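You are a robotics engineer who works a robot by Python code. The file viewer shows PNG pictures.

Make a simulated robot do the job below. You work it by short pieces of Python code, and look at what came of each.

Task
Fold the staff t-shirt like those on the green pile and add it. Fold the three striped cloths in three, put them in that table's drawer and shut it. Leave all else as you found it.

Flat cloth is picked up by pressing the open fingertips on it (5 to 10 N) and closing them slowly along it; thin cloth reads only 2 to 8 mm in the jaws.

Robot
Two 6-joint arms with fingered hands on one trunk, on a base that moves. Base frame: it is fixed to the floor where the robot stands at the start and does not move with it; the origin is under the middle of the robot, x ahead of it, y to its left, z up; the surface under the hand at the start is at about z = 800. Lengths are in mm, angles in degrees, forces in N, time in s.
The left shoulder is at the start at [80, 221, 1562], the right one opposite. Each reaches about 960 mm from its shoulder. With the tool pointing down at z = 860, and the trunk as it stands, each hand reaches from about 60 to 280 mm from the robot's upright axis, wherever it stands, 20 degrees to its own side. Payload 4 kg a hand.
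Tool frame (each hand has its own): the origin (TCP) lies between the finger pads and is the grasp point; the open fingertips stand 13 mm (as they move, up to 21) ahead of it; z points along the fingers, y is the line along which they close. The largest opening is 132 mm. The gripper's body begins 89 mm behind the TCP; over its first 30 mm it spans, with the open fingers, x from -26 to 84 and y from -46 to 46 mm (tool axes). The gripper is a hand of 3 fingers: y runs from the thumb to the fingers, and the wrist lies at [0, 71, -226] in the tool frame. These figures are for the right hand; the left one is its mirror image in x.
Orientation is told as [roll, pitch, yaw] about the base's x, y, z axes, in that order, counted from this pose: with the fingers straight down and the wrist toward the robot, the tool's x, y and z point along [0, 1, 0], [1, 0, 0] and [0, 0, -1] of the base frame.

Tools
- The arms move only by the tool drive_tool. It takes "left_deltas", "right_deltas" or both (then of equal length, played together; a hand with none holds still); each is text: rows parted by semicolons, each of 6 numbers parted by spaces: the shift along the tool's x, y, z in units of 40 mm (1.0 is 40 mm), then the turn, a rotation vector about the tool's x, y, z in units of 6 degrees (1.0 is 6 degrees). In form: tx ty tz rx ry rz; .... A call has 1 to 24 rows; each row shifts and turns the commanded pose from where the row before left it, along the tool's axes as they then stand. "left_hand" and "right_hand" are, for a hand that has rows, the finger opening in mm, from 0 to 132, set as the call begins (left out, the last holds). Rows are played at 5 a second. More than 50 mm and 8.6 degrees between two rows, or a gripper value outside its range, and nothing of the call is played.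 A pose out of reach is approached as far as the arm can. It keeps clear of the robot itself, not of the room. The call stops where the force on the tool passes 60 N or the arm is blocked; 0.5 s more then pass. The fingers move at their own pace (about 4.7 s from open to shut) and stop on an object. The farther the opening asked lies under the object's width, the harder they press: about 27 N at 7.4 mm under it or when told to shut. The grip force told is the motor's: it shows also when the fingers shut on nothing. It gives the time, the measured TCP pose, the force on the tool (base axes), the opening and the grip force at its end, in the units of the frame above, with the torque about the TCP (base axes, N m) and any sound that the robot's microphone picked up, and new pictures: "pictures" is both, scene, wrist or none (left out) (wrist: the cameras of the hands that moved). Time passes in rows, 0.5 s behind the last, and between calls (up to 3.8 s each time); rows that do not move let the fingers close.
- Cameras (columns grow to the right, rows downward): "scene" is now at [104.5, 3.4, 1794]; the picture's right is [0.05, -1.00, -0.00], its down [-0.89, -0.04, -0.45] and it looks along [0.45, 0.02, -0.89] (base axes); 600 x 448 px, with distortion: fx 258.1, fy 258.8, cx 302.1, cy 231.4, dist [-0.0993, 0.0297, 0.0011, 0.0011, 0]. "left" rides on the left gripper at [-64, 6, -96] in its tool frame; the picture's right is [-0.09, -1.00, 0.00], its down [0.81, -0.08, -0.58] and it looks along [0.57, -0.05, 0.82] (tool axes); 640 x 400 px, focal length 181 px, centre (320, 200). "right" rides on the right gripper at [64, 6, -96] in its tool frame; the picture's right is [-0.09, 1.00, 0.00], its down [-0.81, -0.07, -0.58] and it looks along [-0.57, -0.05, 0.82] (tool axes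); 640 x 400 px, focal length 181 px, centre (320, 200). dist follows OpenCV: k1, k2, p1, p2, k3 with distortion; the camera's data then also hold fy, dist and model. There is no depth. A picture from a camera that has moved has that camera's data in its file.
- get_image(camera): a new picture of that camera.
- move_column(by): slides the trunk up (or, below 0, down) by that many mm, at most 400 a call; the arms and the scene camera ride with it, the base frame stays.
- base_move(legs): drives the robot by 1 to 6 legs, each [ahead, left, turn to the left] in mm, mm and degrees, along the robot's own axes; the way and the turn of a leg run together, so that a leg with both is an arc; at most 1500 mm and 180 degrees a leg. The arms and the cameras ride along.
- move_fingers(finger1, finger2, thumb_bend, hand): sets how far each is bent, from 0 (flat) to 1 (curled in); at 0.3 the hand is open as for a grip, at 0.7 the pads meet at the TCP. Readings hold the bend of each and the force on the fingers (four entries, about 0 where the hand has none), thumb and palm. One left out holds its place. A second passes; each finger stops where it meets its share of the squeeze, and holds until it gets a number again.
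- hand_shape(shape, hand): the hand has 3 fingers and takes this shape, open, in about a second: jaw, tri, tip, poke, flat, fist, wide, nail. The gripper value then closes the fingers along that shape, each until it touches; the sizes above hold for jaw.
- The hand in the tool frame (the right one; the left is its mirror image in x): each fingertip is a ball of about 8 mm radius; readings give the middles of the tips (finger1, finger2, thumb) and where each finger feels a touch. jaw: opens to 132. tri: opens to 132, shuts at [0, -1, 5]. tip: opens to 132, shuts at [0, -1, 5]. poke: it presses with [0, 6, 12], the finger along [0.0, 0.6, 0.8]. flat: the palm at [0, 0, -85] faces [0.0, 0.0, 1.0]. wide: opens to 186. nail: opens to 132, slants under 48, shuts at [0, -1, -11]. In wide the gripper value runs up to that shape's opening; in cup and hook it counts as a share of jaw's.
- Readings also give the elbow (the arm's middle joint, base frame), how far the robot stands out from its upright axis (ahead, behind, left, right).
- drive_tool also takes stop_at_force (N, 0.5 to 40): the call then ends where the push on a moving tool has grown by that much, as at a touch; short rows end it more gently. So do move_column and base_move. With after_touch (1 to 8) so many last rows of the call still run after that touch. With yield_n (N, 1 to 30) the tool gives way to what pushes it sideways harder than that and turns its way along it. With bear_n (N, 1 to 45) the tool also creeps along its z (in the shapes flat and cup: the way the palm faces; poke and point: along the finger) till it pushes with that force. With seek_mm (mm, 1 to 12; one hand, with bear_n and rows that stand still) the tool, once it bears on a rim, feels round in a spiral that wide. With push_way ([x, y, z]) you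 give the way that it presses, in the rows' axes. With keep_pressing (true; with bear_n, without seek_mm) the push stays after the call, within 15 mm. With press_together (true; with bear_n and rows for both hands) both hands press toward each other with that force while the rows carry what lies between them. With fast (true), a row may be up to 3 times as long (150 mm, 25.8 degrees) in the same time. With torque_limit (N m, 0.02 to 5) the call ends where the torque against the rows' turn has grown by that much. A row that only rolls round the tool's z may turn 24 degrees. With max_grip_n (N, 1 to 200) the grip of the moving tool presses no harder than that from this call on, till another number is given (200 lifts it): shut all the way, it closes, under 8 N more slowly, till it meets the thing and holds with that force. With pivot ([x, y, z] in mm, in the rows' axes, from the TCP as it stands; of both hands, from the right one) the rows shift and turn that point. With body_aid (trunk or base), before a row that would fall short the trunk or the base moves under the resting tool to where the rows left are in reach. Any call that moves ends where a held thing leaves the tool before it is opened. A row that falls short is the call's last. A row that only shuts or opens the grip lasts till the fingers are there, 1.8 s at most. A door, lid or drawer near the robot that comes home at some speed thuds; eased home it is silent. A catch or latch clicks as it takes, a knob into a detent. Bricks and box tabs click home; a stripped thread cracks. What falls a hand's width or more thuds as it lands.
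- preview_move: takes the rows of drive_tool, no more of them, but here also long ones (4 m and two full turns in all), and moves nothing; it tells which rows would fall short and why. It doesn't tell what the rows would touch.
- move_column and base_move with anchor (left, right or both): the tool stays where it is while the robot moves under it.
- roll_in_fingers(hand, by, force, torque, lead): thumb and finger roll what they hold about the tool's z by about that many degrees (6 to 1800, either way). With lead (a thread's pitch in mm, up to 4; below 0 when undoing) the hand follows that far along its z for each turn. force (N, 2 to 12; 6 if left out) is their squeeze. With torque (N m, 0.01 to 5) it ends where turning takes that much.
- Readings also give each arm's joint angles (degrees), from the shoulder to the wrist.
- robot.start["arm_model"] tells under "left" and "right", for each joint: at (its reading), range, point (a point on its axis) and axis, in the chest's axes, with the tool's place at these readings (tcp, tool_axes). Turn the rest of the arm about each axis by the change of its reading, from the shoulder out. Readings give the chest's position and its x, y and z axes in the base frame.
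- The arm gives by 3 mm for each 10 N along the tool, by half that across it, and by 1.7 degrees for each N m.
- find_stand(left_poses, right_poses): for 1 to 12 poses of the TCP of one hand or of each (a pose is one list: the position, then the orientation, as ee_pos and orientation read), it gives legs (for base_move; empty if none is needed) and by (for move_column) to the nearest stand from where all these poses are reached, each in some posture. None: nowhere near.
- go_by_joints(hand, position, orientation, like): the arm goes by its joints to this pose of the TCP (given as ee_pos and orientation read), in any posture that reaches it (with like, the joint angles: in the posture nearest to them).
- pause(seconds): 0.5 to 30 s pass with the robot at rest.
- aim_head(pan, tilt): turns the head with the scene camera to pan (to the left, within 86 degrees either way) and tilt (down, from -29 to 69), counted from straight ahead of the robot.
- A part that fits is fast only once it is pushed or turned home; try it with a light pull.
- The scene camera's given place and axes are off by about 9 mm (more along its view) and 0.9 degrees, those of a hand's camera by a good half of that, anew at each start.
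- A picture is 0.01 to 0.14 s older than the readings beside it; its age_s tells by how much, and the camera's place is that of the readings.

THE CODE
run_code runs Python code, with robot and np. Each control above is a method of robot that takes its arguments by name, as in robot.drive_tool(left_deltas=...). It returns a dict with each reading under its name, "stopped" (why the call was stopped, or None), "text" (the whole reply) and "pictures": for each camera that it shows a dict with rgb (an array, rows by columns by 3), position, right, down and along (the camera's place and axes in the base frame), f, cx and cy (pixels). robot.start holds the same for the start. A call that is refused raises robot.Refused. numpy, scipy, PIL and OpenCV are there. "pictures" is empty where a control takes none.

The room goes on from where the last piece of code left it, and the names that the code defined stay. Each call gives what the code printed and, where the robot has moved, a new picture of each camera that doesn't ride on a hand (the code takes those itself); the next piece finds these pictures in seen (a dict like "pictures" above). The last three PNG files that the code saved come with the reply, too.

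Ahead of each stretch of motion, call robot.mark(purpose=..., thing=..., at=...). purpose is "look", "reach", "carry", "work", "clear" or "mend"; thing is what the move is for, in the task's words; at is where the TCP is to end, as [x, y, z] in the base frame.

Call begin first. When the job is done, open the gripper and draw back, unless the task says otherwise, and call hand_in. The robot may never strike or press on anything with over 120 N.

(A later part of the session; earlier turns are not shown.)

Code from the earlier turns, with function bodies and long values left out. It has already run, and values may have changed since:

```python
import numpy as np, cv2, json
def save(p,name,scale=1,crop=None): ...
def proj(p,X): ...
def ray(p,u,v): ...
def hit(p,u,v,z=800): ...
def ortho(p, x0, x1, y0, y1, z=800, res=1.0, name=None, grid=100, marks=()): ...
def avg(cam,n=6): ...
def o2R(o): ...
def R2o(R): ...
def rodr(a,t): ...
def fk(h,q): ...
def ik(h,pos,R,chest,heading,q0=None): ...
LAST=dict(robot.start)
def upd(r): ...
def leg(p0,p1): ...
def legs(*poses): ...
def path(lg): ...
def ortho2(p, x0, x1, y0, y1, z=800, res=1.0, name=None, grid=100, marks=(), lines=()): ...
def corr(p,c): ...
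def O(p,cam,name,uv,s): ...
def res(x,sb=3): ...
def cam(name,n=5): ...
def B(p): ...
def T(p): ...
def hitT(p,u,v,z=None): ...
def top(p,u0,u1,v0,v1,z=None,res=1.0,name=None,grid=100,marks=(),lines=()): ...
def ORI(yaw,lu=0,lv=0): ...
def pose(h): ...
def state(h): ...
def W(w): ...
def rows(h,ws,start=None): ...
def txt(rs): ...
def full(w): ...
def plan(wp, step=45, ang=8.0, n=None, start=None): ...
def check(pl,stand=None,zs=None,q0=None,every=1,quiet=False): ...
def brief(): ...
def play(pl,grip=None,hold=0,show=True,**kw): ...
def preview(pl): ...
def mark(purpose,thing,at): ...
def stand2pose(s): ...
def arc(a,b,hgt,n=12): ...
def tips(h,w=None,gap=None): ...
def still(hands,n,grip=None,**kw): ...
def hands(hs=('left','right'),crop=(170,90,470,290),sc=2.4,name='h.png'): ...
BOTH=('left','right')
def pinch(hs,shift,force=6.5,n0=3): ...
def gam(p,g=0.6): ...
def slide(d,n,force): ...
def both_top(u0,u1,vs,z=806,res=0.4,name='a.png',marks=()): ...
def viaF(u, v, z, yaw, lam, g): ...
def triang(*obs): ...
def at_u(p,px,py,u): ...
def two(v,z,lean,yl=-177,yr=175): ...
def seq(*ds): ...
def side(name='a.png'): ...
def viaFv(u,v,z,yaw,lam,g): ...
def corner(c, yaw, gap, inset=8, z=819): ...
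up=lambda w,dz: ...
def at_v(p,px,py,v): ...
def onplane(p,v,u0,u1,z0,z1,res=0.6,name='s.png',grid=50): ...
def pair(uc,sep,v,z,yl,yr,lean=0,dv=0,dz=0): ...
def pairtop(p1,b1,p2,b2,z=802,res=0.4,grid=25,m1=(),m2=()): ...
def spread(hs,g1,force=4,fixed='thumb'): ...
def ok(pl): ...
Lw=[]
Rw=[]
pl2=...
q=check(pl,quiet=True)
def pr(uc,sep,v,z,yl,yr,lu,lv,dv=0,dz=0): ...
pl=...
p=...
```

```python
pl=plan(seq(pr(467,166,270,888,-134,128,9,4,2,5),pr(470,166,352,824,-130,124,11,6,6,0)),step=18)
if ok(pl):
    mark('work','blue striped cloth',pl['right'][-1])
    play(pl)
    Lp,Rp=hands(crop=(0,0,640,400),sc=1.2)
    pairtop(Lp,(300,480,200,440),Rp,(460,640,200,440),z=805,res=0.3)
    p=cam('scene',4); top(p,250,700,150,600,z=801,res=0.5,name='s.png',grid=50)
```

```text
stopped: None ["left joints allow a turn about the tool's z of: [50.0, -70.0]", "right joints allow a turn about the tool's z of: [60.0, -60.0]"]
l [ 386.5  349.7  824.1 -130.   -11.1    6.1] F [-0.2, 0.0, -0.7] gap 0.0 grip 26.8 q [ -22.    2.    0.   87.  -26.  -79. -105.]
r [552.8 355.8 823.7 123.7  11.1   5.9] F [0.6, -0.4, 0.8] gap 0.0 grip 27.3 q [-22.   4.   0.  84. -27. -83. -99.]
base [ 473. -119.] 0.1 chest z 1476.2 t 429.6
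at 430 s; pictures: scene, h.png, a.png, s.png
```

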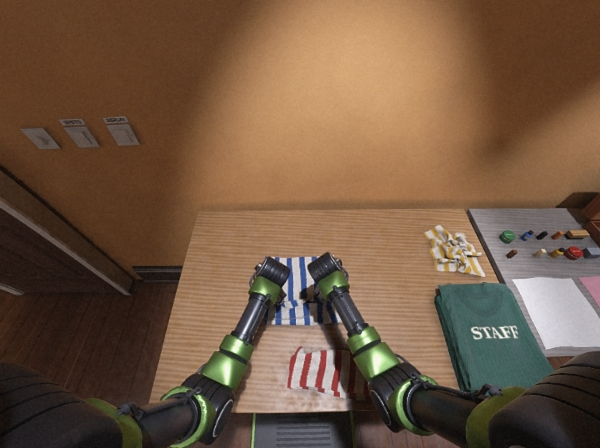

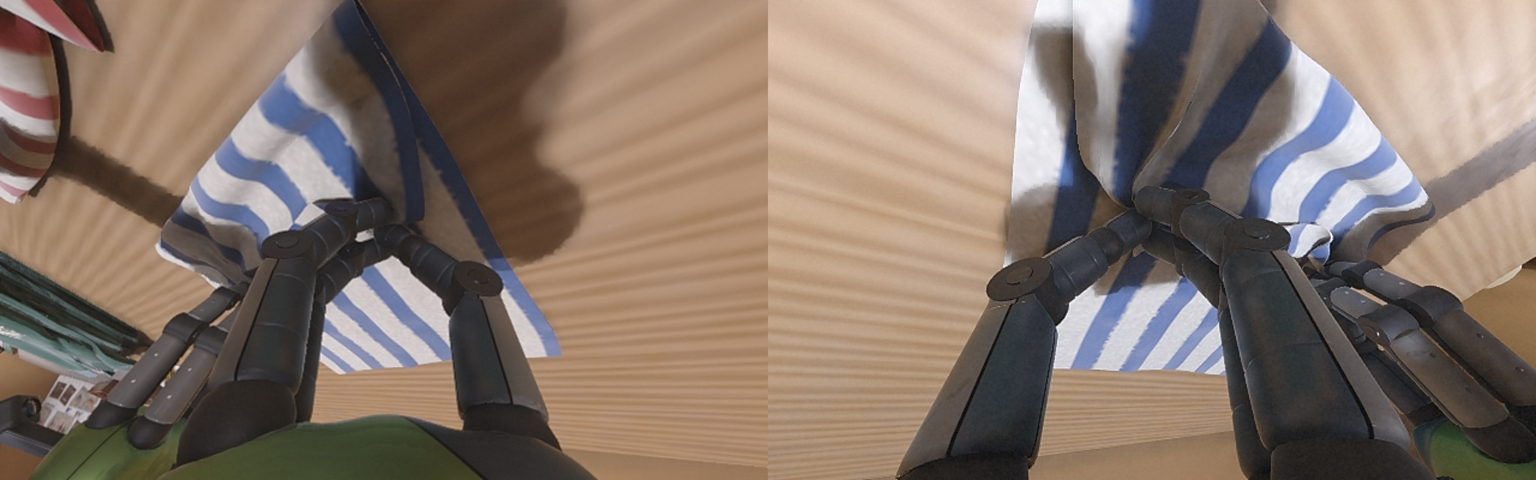

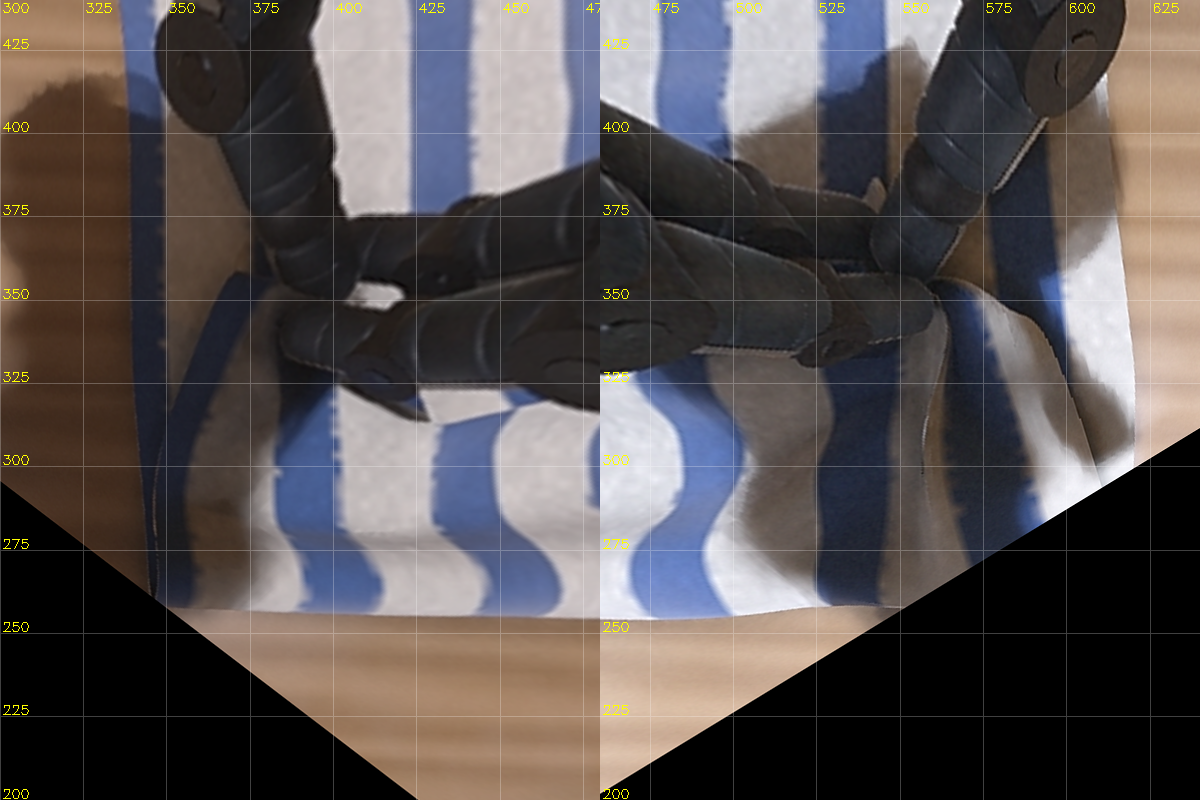

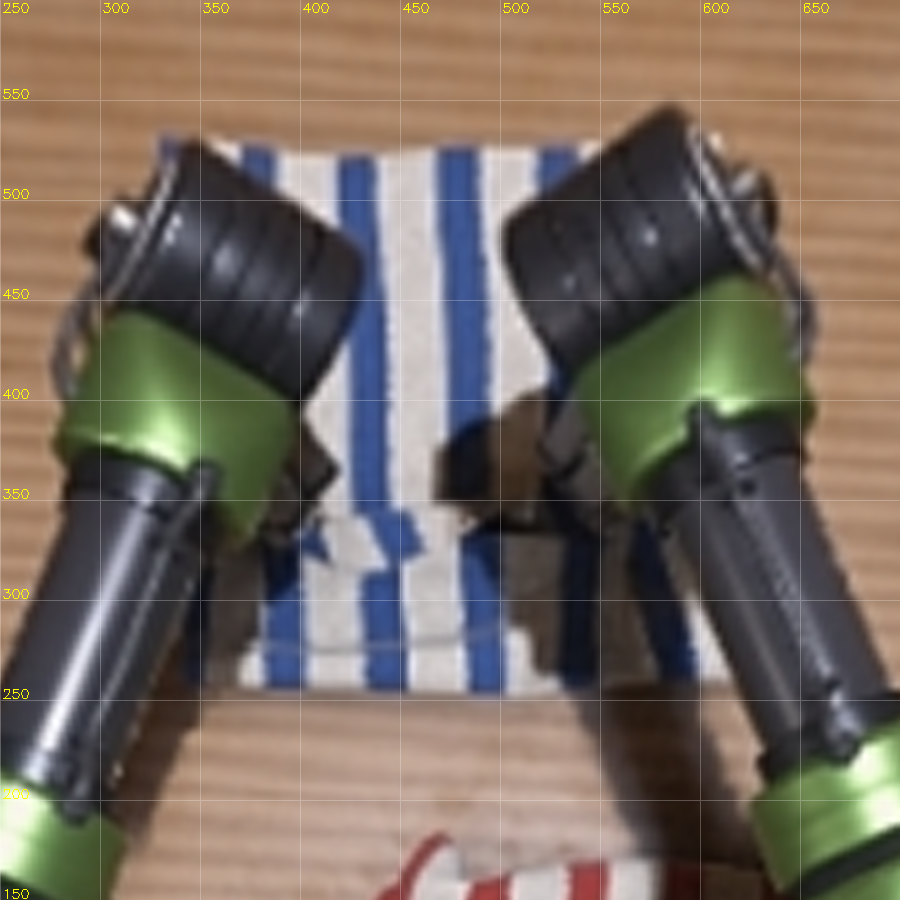

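```python
pl=plan({'left':[[386,363,821,-104,-22,8]],'right':[[553,369,821,114,17,8]]},step=18,ang=7)
check(pl,quiet=True)
if ok(pl):
    play(pl)
    Lp,Rp=hands(crop=(0,0,640,400),sc=1.2)
    pairtop(Lp,(300,480,200,440),Rp,(460,640,200,440),z=805,res=0.3)
    p=cam('scene',4); top(p,250,700,150,600,z=801,res=0.5,name='s.png',grid=50)
```

```text
left worst 0.0 maxdq 3 elbow zmin 1105
right worst 0.0 maxdq 2 elbow zmin 1107
stopped: None ["left joints allow a turn about the tool's z of: [70.0, -50.0]", "right joints allow a turn about the tool's z of: [60.0, -70.0]"]
l [ 385.6  362.5  820.7 -104.1  -21.8    8.2] F [-0.4, 0.5, -0.4] gap 0.0 grip 27.4 q [-15.   8.   0.  79. -17. -90. -89.]
r [552.9 369.  821.5 114.   16.8   8.1] F [0.4, -1.0, -0.2] gap 0.0 grip 27.4 q [-18.   8.   0.  79. -21. -86. -95.]
base [ 473. -119.] 0.1 chest z 1476.2 t 431.0
at 431 s; pictures: scene, h.png, a.png, s.png
```

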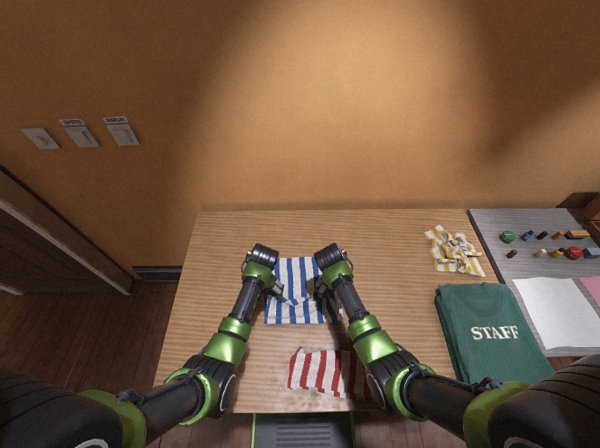

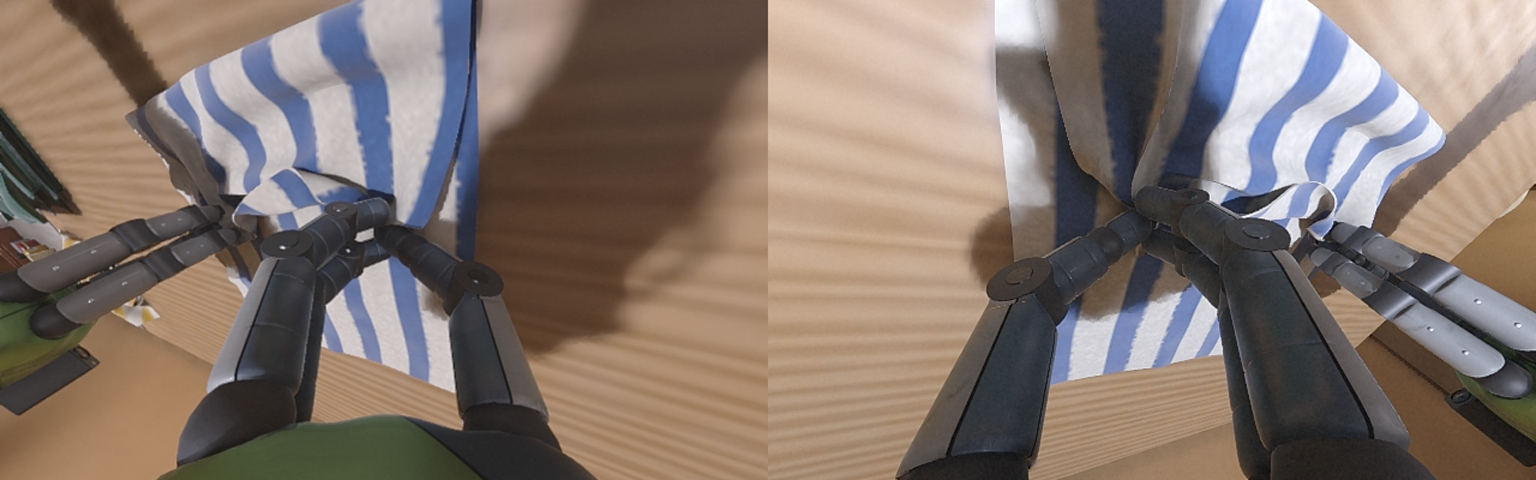

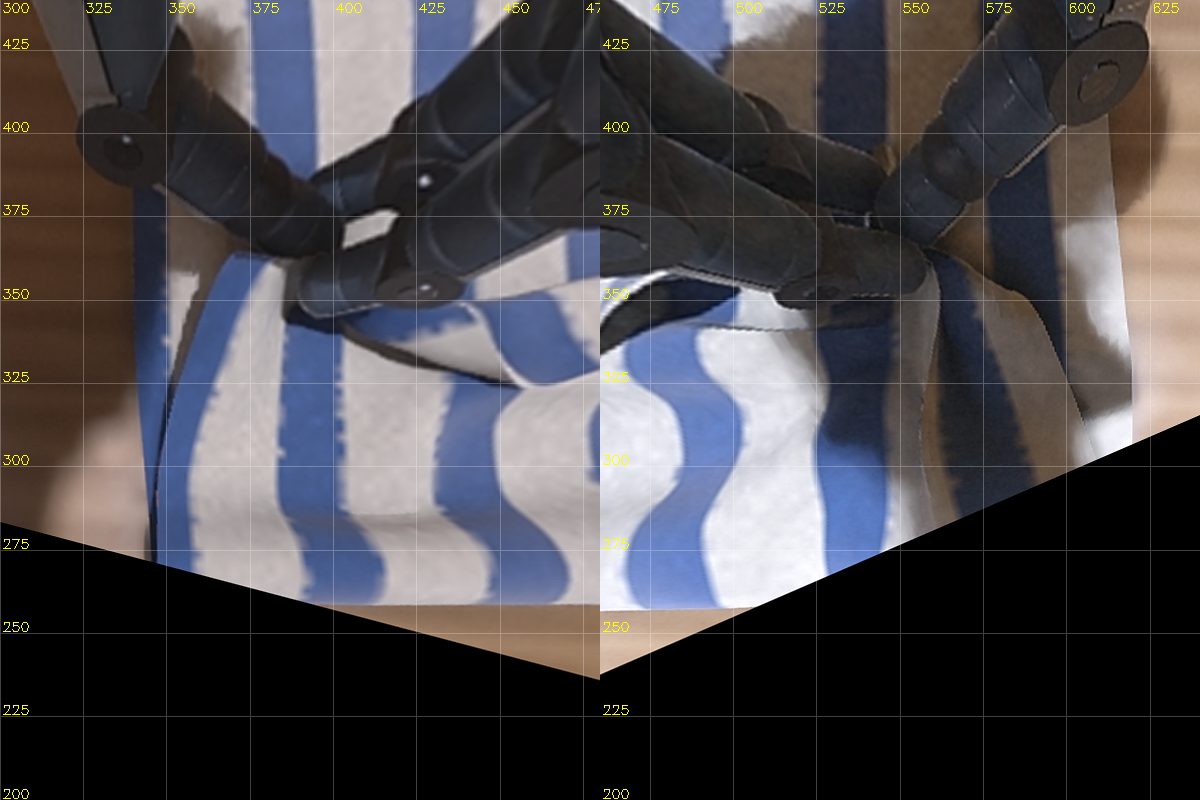

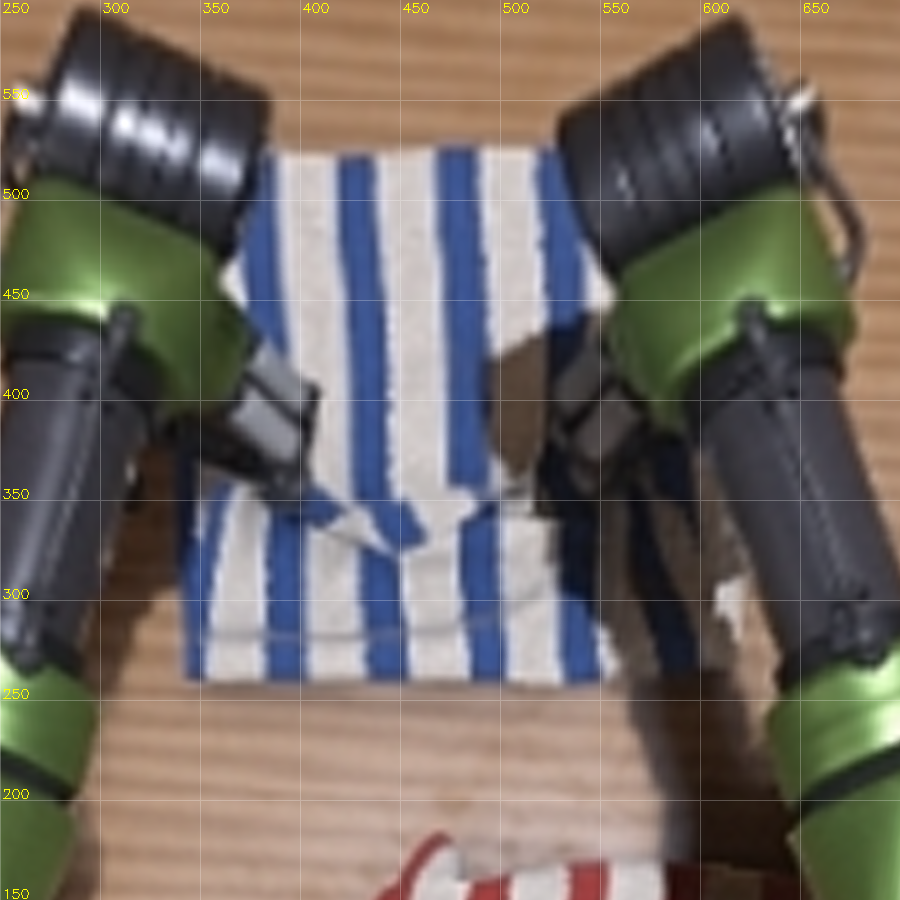

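```python
pl=plan({'left':[[374,367,821,-104,-20,8]],'right':[[563,372,821,114,15,8]]},step=8)
play(pl,show=False)
mark('clear','blue striped cloth',[563,400,870])
still(BOTH,5,grip=30); brief()
Lp,Rp=hands(crop=(0,0,640,400),sc=1.2)
p=cam('scene',4); top(p,250,700,150,600,z=801,res=0.5,name='s.png',grid=50)
```

```text
stopped: None ["left joints allow a turn about the tool's z of: [70.0, -50.0]", "right joints allow a turn about the tool's z of: [60.0, -70.0]"]
stopped: None ['left_mean force: [0.59, 0.18, 1.39]', 'left_touch: [-, -, [4.1, -25.1, 15.5]]', 'right_mean force: [-0.95, -0.51, 1.51]', 'right_touch: [-, -, [-5.3, -25.6, 14.9]]']
l [ 374.6  367.   822.9 -104.   -20.1    7.8] F [1.7, -0.3, 3.3] gap 28.1 grip 0.0 q [-15.   8.   0.  79. -19. -90. -90.]
r [562.1 371.6 821.1 113.9  14.9   7.7] F [-1.9, -0.6, 2.0] gap 31.0 grip 0.0 q [-18.   8.   0.  79. -23. -86. -95.]
base [ 473. -119.] 0.1 chest z 1476.2 t 434.2
at 434 s; pictures: scene, h.png, s.png
```

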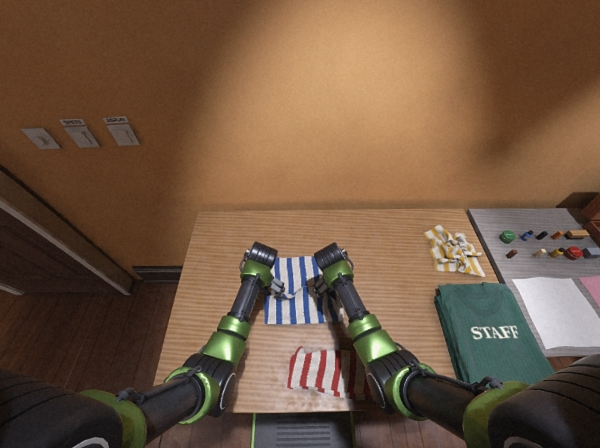

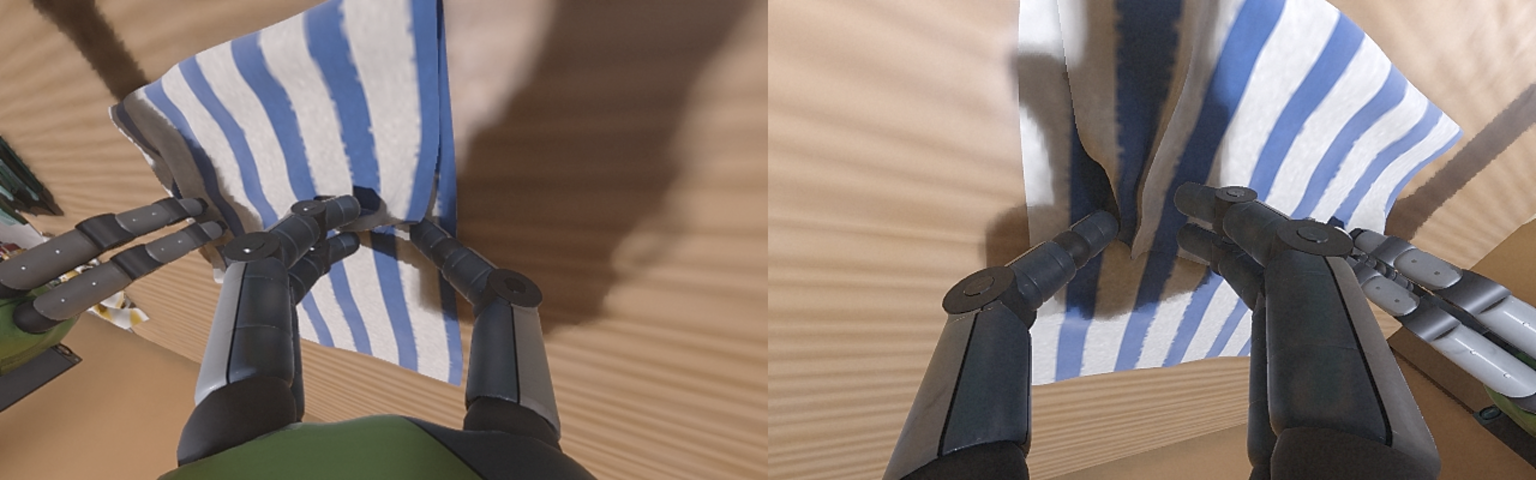

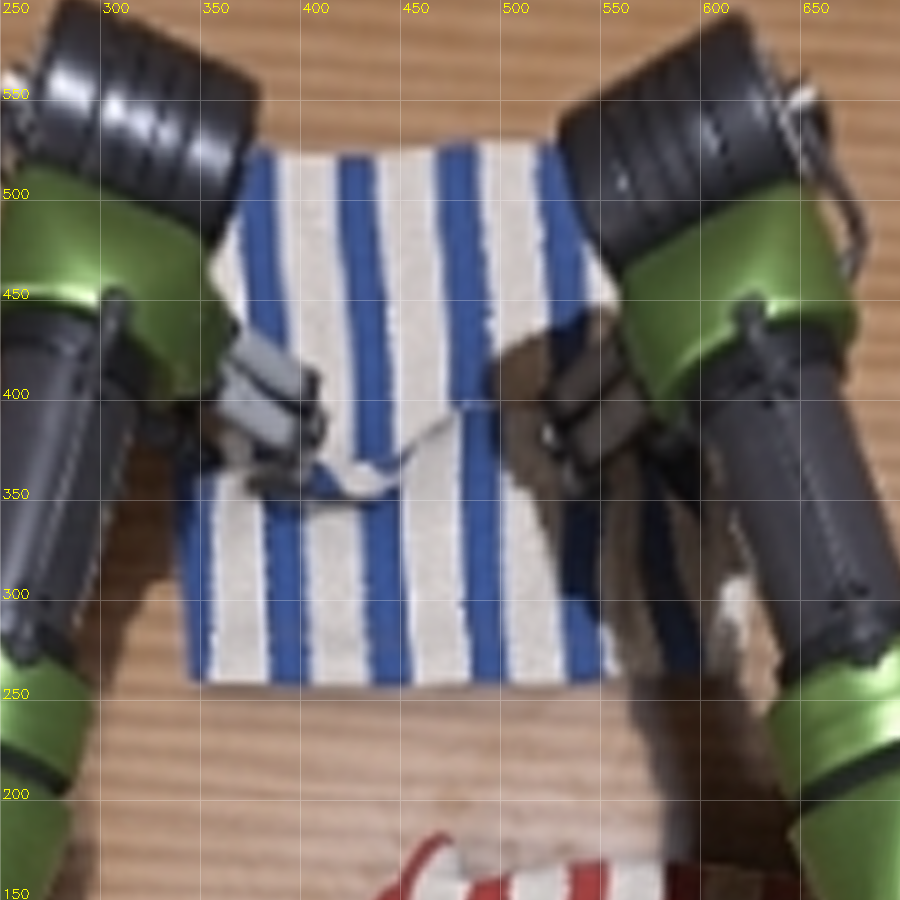

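```python
p=cam('scene',4)
gl=[358.5,515,819,-112,-4,0]; gr=[580.5,518,819,112,4,0]
pl=plan({'left':[[370,374,850,-104,-18,6],[360,460,865,-109,-9,2],up(gl,24)],'right':[[566,378,850,114,13,6],[578,462,865,113,8,2],up(gr,24)]},step=28)
check(pl,every=3); print(ok(pl))
d=np.array([np.sin(np.radians(112)),-np.cos(np.radians(112))])*16
e={'left':np.vstack([pl['left'],gl,[gl[0]+d[0],gl[1]-d[1],815]+gl[3:]]),'right':np.vstack([pl['right'],gr,[gr[0]-d[0],gr[1]-d[1],815]+gr[3:]])}
print(ok(e)); print(tips('left',gl,28).round(1),tips('right',gr,28).round(1))
```

```text
l [ 371.  372.  846. -104.  -19.    6.] [-15.   8.   0.  83. -20. -93. -90.] e0 elbow [ 276.   49. 1112.]
l [ 361.  444.  864. -108.  -11.    3.] [-16.  17.   0.  73. -29. -89. -92.] e0 elbow [ 292.  103. 1131.]
l [ 358.  515.  843. -112.   -4.   -0.] [-17.  30.   0.  49. -37. -77. -87.] e0 elbow [ 315.  173. 1173.]
left worst 0.0 maxdq 11 elbow zmin 1112
r [565. 376. 846. 114.  13.   6.] [-18.   8.   0.  83. -25. -89. -96.] e0 elbow [ 664.   48. 1111.]
r [577. 446. 865. 113.   9.   3.] [-17.  17.   0.  74. -30. -87. -95.] e0 elbow [ 649.  101. 1130.]
r [580. 518. 843. 112.   4.  -0.] [-17.  31.   0.  47. -37. -77. -86.] e0 elbow [ 627.  178. 1177.]
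right worst 0.0 maxdq 12 elbow zmin 1111
True
True
[[383.7 517.9 816. ]
 [374.7 495.6 815.4]
 [337.9 523.4 813.9]] [[564.3 498.6 815.4]
 [555.3 520.9 816. ]
 [601.1 526.4 813.9]]
at 434 s; pictures: scene
```

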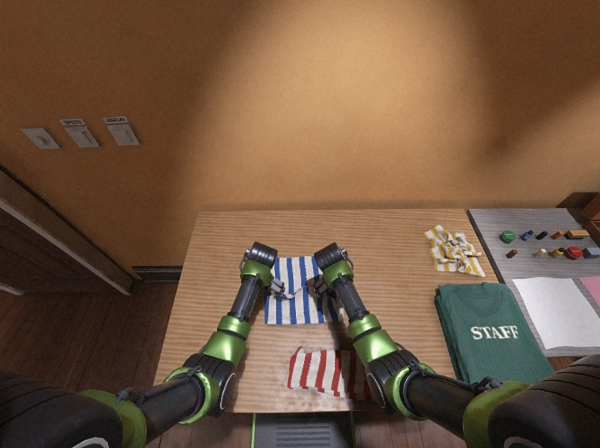

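```python
mark('reach','blue striped cloth',gr)
play(pl,grip={'left':28,'right':28})
Lp,Rp=hands(crop=(0,0,640,400),sc=1.2)
top(Lp,300,480,440,570,z=801,res=0.25,name='l.png',grid=20,marks=[tuple(t[:2]) for t in tips('left',gl,28)])
top(Rp,470,650,440,570,z=801,res=0.25,name='r.png',grid=20,marks=[tuple(t[:2]) for t in tips('right',gr,28)])
from PIL import Image
def join(a,b,name):
    A=np.array(Image.open(a).convert('RGB'));Bb=np.array(Image.open(b).convert('RGB')); Image.fromarray(np.hstack([A,Bb])).save(name)
join('l.png','r.png','a.png')
p=cam('scene',4); top(p,250,700,150,600,z=801,res=0.5,name='s.png',grid=50)
```

```text
stopped: None ["left joints allow a turn about the tool's z of: [70.0, -40.0]", "right joints allow a turn about the tool's z of: [30.0, -70.0]"]
l [ 357.5  514.9  841.2 -111.9   -4.1    0.2] F [-0.1, -0.2, -0.7] gap 28.6 grip 0.2 q [-16.  29.   0.  51. -37. -78. -88.]
r [580.4 518.4 842.5 112.5   4.2   0.2] F [0.2, -0.3, -0.6] gap 27.6 grip 0.0 q [-17.  30.   0.  50. -37. -78. -87.]
base [ 473. -119.] 0.1 chest z 1476.2 t 436.3
at 436 s; pictures: scene, r.png, a.png, s.png
```

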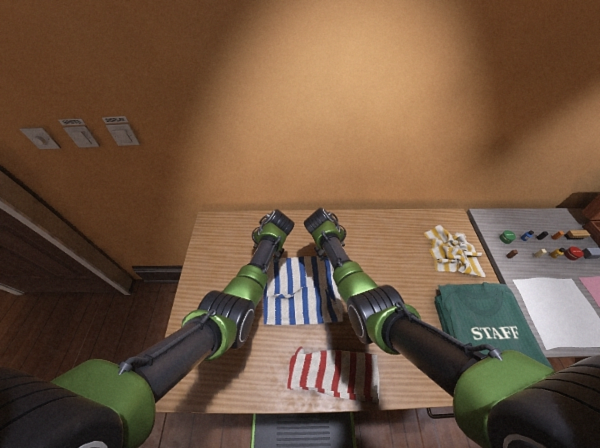

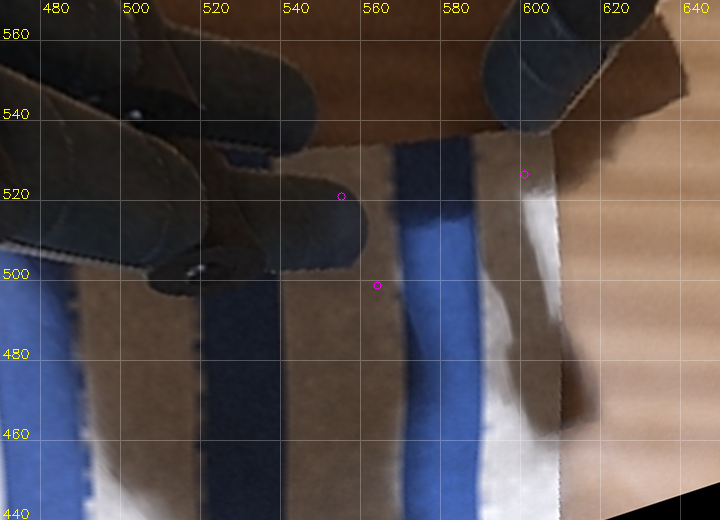

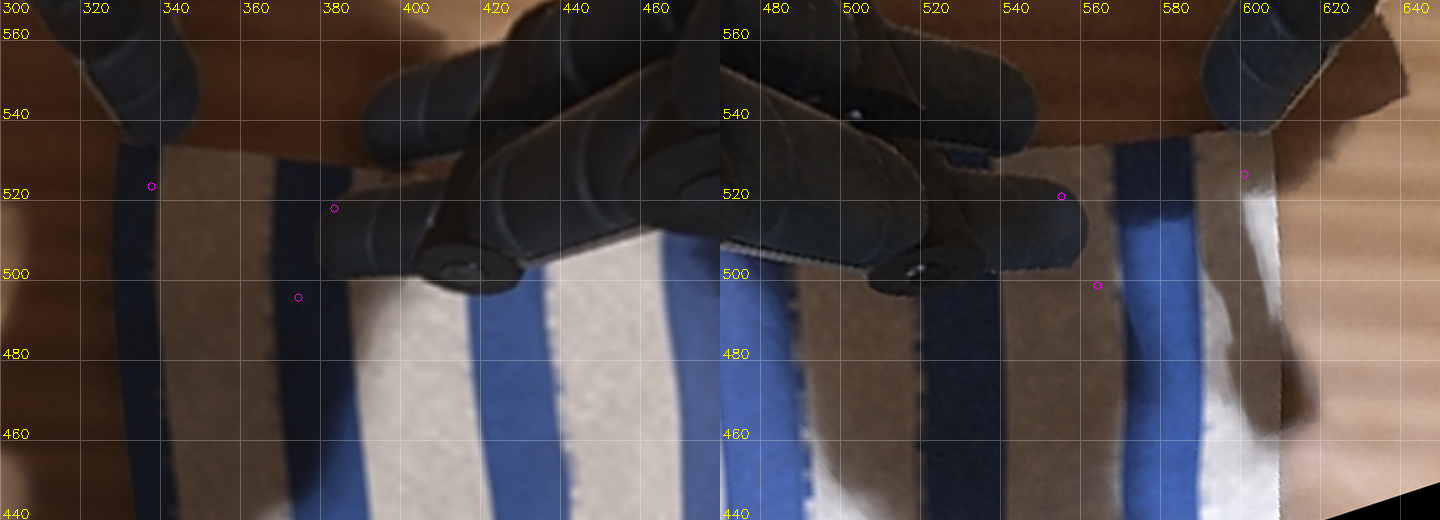

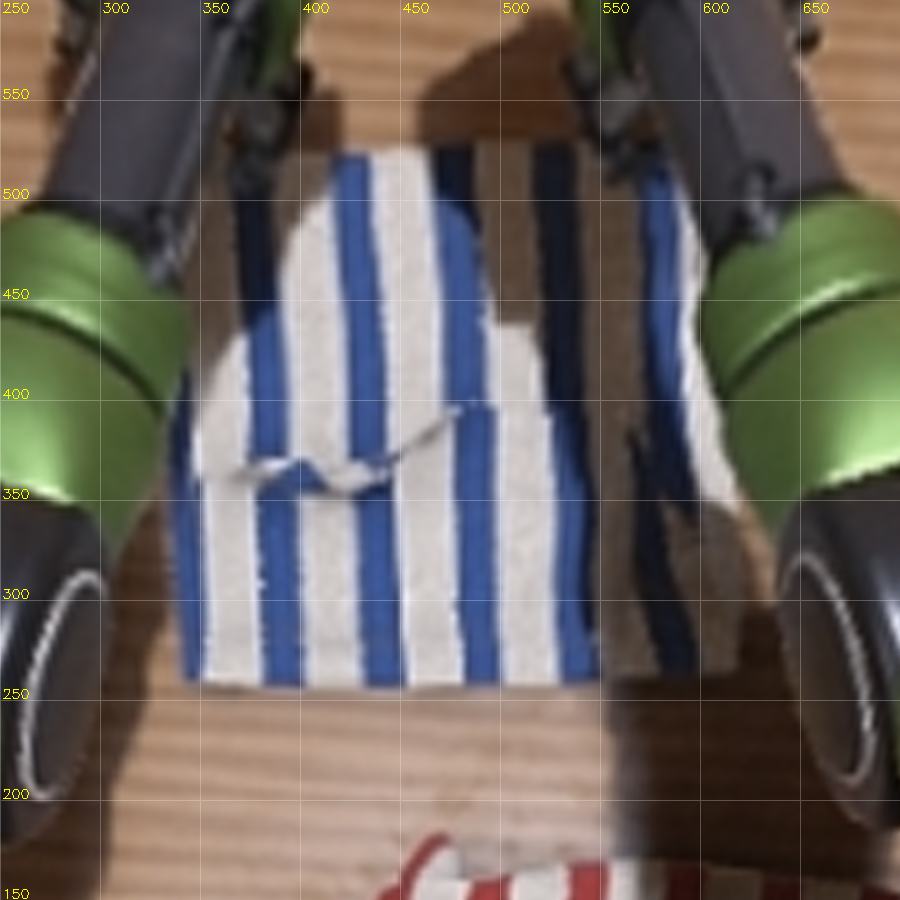

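```python
gl=[358.5,516,819,-112,-4,0]; gr=[579.5,519,819,112,4,0]
play(plan({'left':[gl],'right':[gr]}),show=False)
mark('work','blue striped cloth',[565,513,815])
pinch(BOTH,{'left':17,'right':17},force=7,n0=5)
Lp,Rp=hands()
```

```text
stopped: None ["left joints allow a turn about the tool's z of: [70.0, -20.0]", "right joints allow a turn about the tool's z of: [20.0, -70.0]"]
stopped: None ['left_mean force: [-1.25, 0.61, 4.72]', 'right_mean force: [2.05, -0.23, 4.88]']
None
l [ 374.6  510.8  815.5 -111.8   -4.1   -0.4] F [-0.1, 1.2, 5.6] gap 0.0 grip 26.9 q [-18.  32.   0.  43. -38. -74. -82.]
r [563.2 514.5 815.1 112.    3.8  -0.1] F [1.0, 1.2, 3.9] gap 0.0 grip 26.3 q [-19.  34.   0.  39. -38. -73. -80.]
base [ 473. -119.] 0.1 chest z 1476.2 t 441.3
[[-12.4, 2.5, 4.7], [12.3, -0.3, 3.8], [0.4, -3.7, 1.7]]
[[11.7, 3.7, 5.5], [-12.0, 1.7, 5.5], [-0.3, -5.5, 4.1]]
at 441 s; pictures: scene, h.png
```

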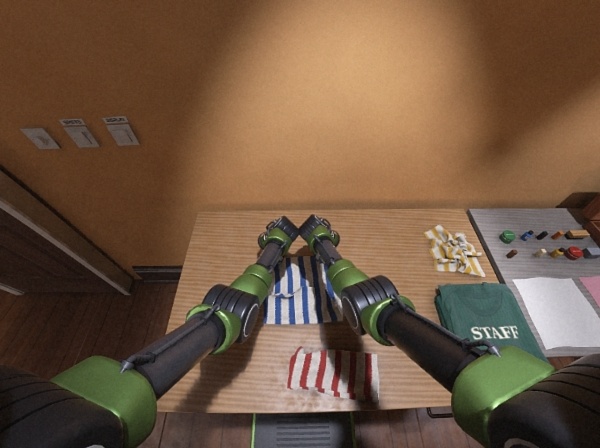

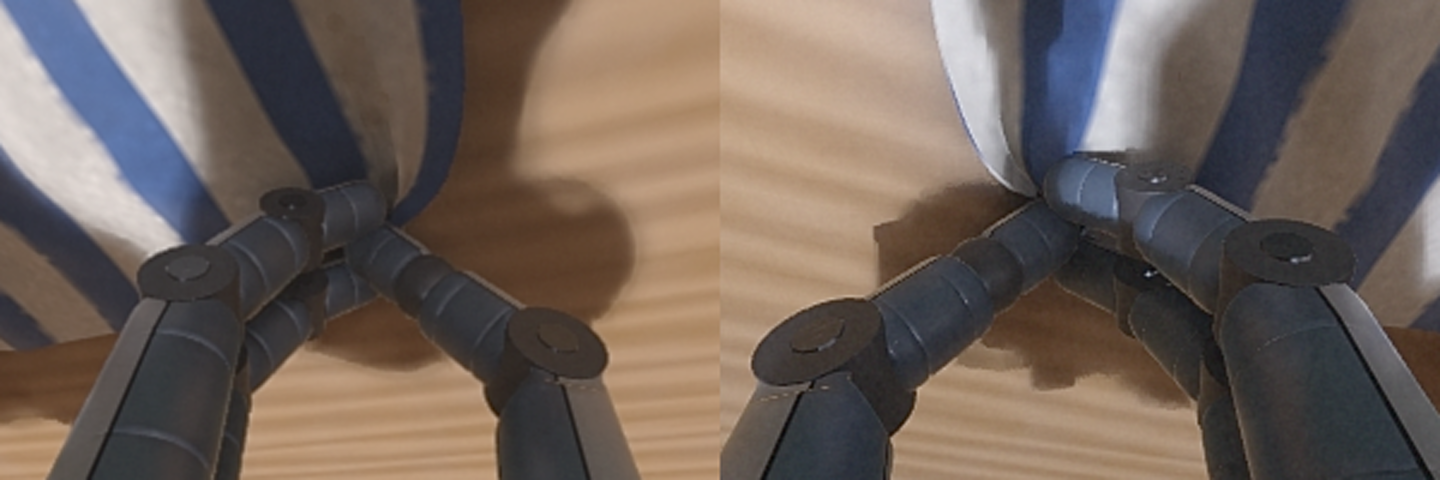

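```python
pl=plan(seq(pr(470,187,490,848,-113,113,6,-6,3),pr(473,187,445,880,-113,113,7,-16,3),pr(476,187,398,890,-113,113,7,-26,3),pr(479,187,348,868,-112,112,7,-36,3),pr(481,187,305,834,-112,112,7,-42,3)),step=18,ang=6)
check(pl,every=3); print(ok(pl)); print(tips('left',pl['left'][-1]).round())
```

```text
l [ 375.  503.  830. -113.   -5.   -3.] [-19.  27.   0.  52. -37. -76. -84.] e0 elbow [ 316.  153. 1160.]
l [ 378.  468.  866. -113.   -7.  -11.] [-21.  14.   0.  77. -38. -80. -85.] e0 elbow [ 296.   78. 1121.]
l [ 381.  422.  886. -113.   -7.  -21.] [-25.   1.   0.  93. -43. -79. -77.] e0 elbow [ 272.    4. 1103.]
l [ 384.  372.  883. -113.   -7.  -31.] [-33.  -9.   0. 100. -52. -76. -62.] e0 elbow [ 240.  -58. 1100.]
l [ 386.  329.  856. -112.   -7.  -39.] [-41. -16.   0.  98. -60. -75. -43.] e0 elbow [ 210.  -88. 1105.]
l [ 387.  304.  834. -112.   -7.  -42.] [-46. -18.   0.  94. -64. -77. -33.] e0 elbow [ 195.  -93. 1108.]
left worst 0.0 maxdq 10 elbow zmin 1100
r [563. 506. 830. 113.   5.  -2.] [-19.  28.   0.  50. -37. -76. -83.] e0 elbow [ 625.  160. 1164.]
r [565. 471. 866. 113.   7. -11.] [-21.  14.   0.  76. -38. -80. -84.] e0 elbow [ 648.   81. 1122.]
r [568. 425. 886. 113.   7. -21.] [-25.   2.   0.  93. -43. -78. -78.] e0 elbow [ 673.    5. 1103.]
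r [571. 375. 883. 113.   7. -31.] [-31. -10.   0. 101. -52. -75. -63.] e0 elbow [ 707.  -61. 1101.]
r [573. 332. 856. 112.   7. -39.] [-38. -17.   0.  99. -60. -73. -45.] e0 elbow [ 738.  -95. 1106.]
r [575. 306. 834. 112.   7. -42.] [-43. -19.   0.  95. -64. -74. -34.] e0 elbow [ 753. -103. 1110.]
right worst 0.0 maxdq 12 elbow zmin 1100
True
[[386. 297. 822.]
 [392. 314. 839.]
 [384. 306. 834.]]
at 441 s; pictures: scene
```

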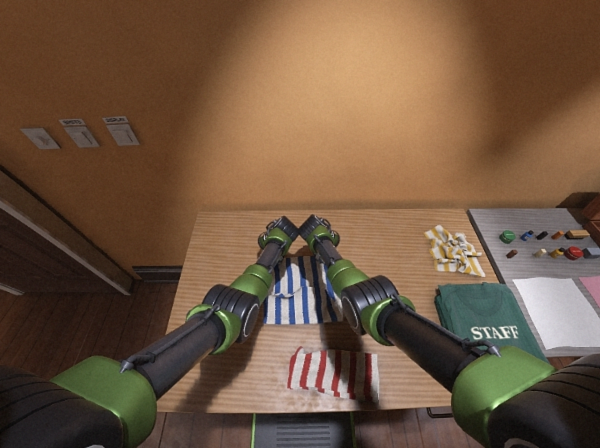

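```python
gk=[k for k in LAST if k.startswith('right') and 'grip' in k][0].replace('right','')
def holding(): return all(LAST[h+gk]>15 for h in BOTH)
mark('work','blue striped cloth',pl['right'][-1])
play({h:pl[h][:3] for h in pl},show=False)
if holding(): play({h:pl[h][3:] for h in pl})
else: brief()
Lp,Rp=hands(crop=(0,0,640,400),sc=1.2)
p=cam('scene',4); top(p,250,700,150,600,z=805,res=0.5,name='s.png',grid=50)
```

```text
stopped: None ["left joints allow a turn about the tool's z of: [70.0, -270.0]", "right joints allow a turn about the tool's z of: [270.0, -70.0]"]
stopped: None ["left joints allow a turn about the tool's z of: [90.0, -240.0]", "right joints allow a turn about the tool's z of: [240.0, -80.0]"]
l [ 387.9  303.9  833.9 -112.2   -7.1  -42.1] F [0.1, 1.7, 0.8] gap 0.0 grip 2.7 q [-46. -18.   0.  94. -64. -77. -33.]
r [575.2 305.6 833.8 112.4   7.3 -42.2] F [1.6, 0.0, 1.5] gap 0.0 grip 27.4 q [-43. -20.   0.  95. -65. -73. -34.]
base [ 473. -119.] 0.1 chest z 1476.2 t 446.5
at 447 s; pictures: scene, h.png, s.png
```

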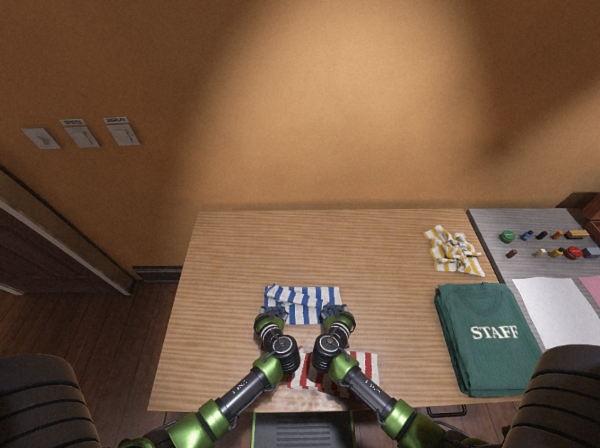

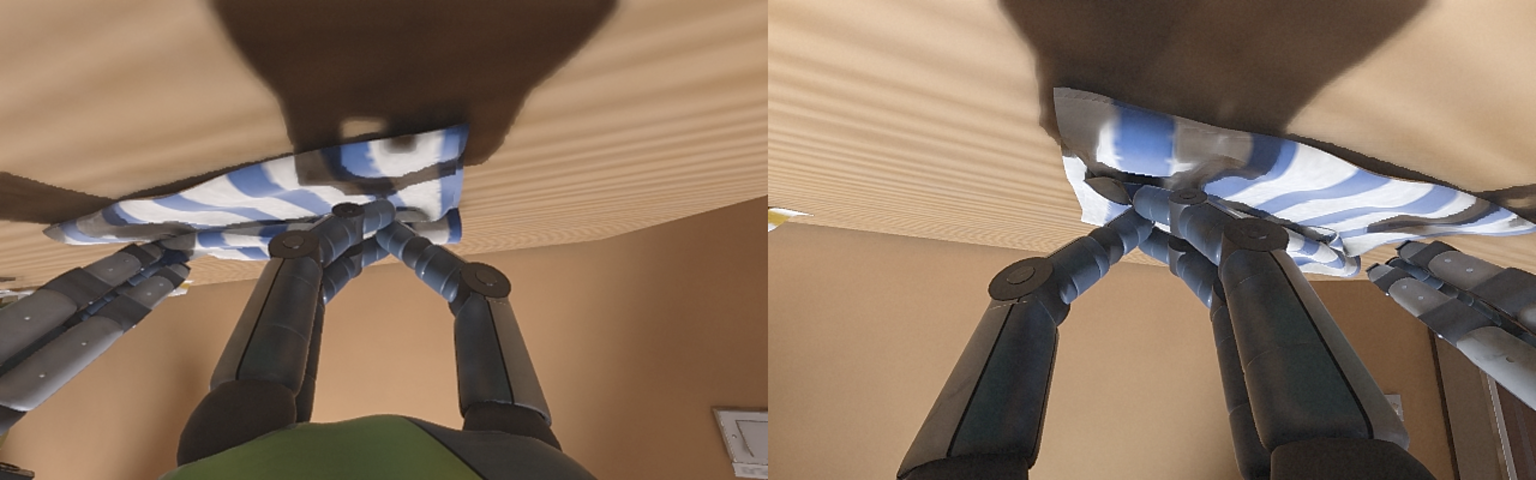

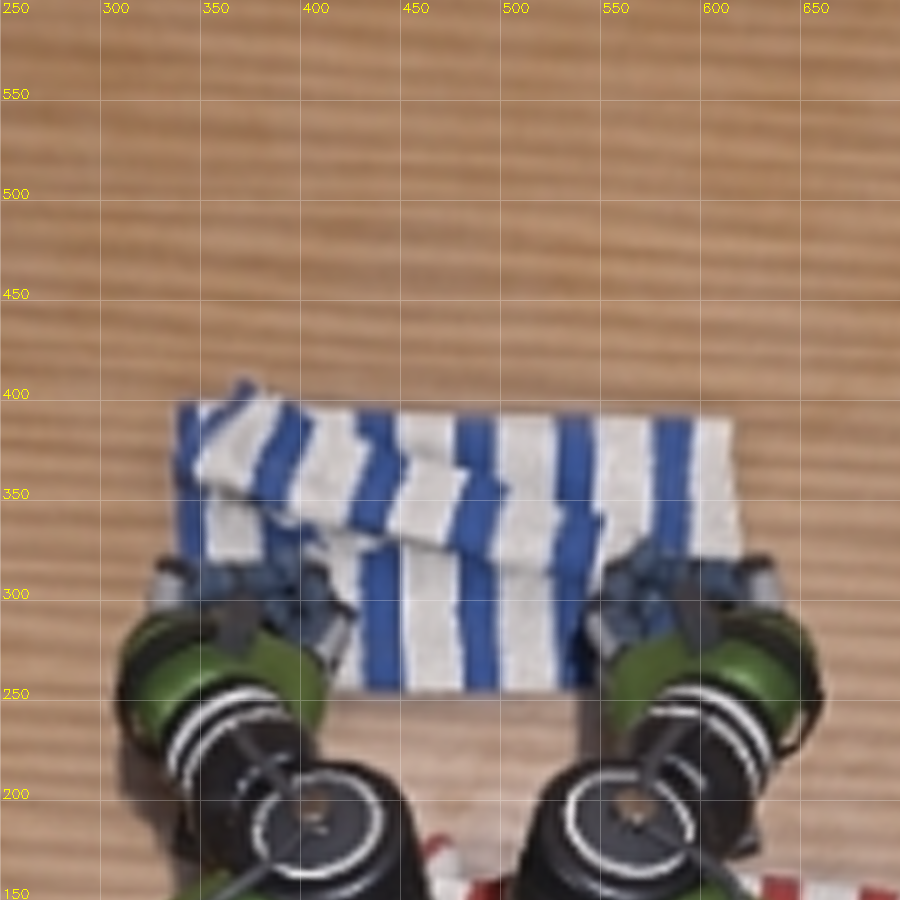

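```python
pl=plan({'left':[[380,325,875,-114,-7,-34],[370,380,905,-118,-7,-22],[362,440,910,-124,-6,-10],[358,490,905,-130,-4,0]],
         'right':[[572,350,868,113,7,-34],[568,405,888,113,7,-22],[565,460,868,113,6,-10],[564,508,826,113,5,0]]},step=20,ang=6)
check(pl,quiet=True)
if ok(pl):
    mark('mend','blue striped cloth',pl['right'][-1])
    play(pl,grip={'left':30})
    Lp,Rp=hands(crop=(0,0,640,400),sc=1.2)
    p=cam('scene',4); top(p,250,700,150,600,z=805,res=0.5,name='s.png',grid=50)
```

```text
left worst 0.0 maxdq 8 elbow zmin 1100
right worst 0.0 maxdq 12 elbow zmin 1100
stopped: None ["left joints allow a turn about the tool's z of: [50.0, -70.0]", "right joints allow a turn about the tool's z of: [30.0, -70.0]"]
l [ 358.2  490.5  904.5 -129.7   -4.    -0. ] F [-0.5, 0.4, -0.7] gap 31.2 grip 0.2 q [ -17.   19.    0.   78.  -33.  -80. -111.]
r [564.2 509.4 825.3 112.8   5.1  -0. ] F [0.6, -0.2, 0.3] gap 0.0 grip 26.9 q [-19.  30.   0.  47. -36. -75. -84.]
base [ 473. -119.] 0.1 chest z 1476.2 t 449.7
at 450 s; pictures: scene, h.png, s.png
```

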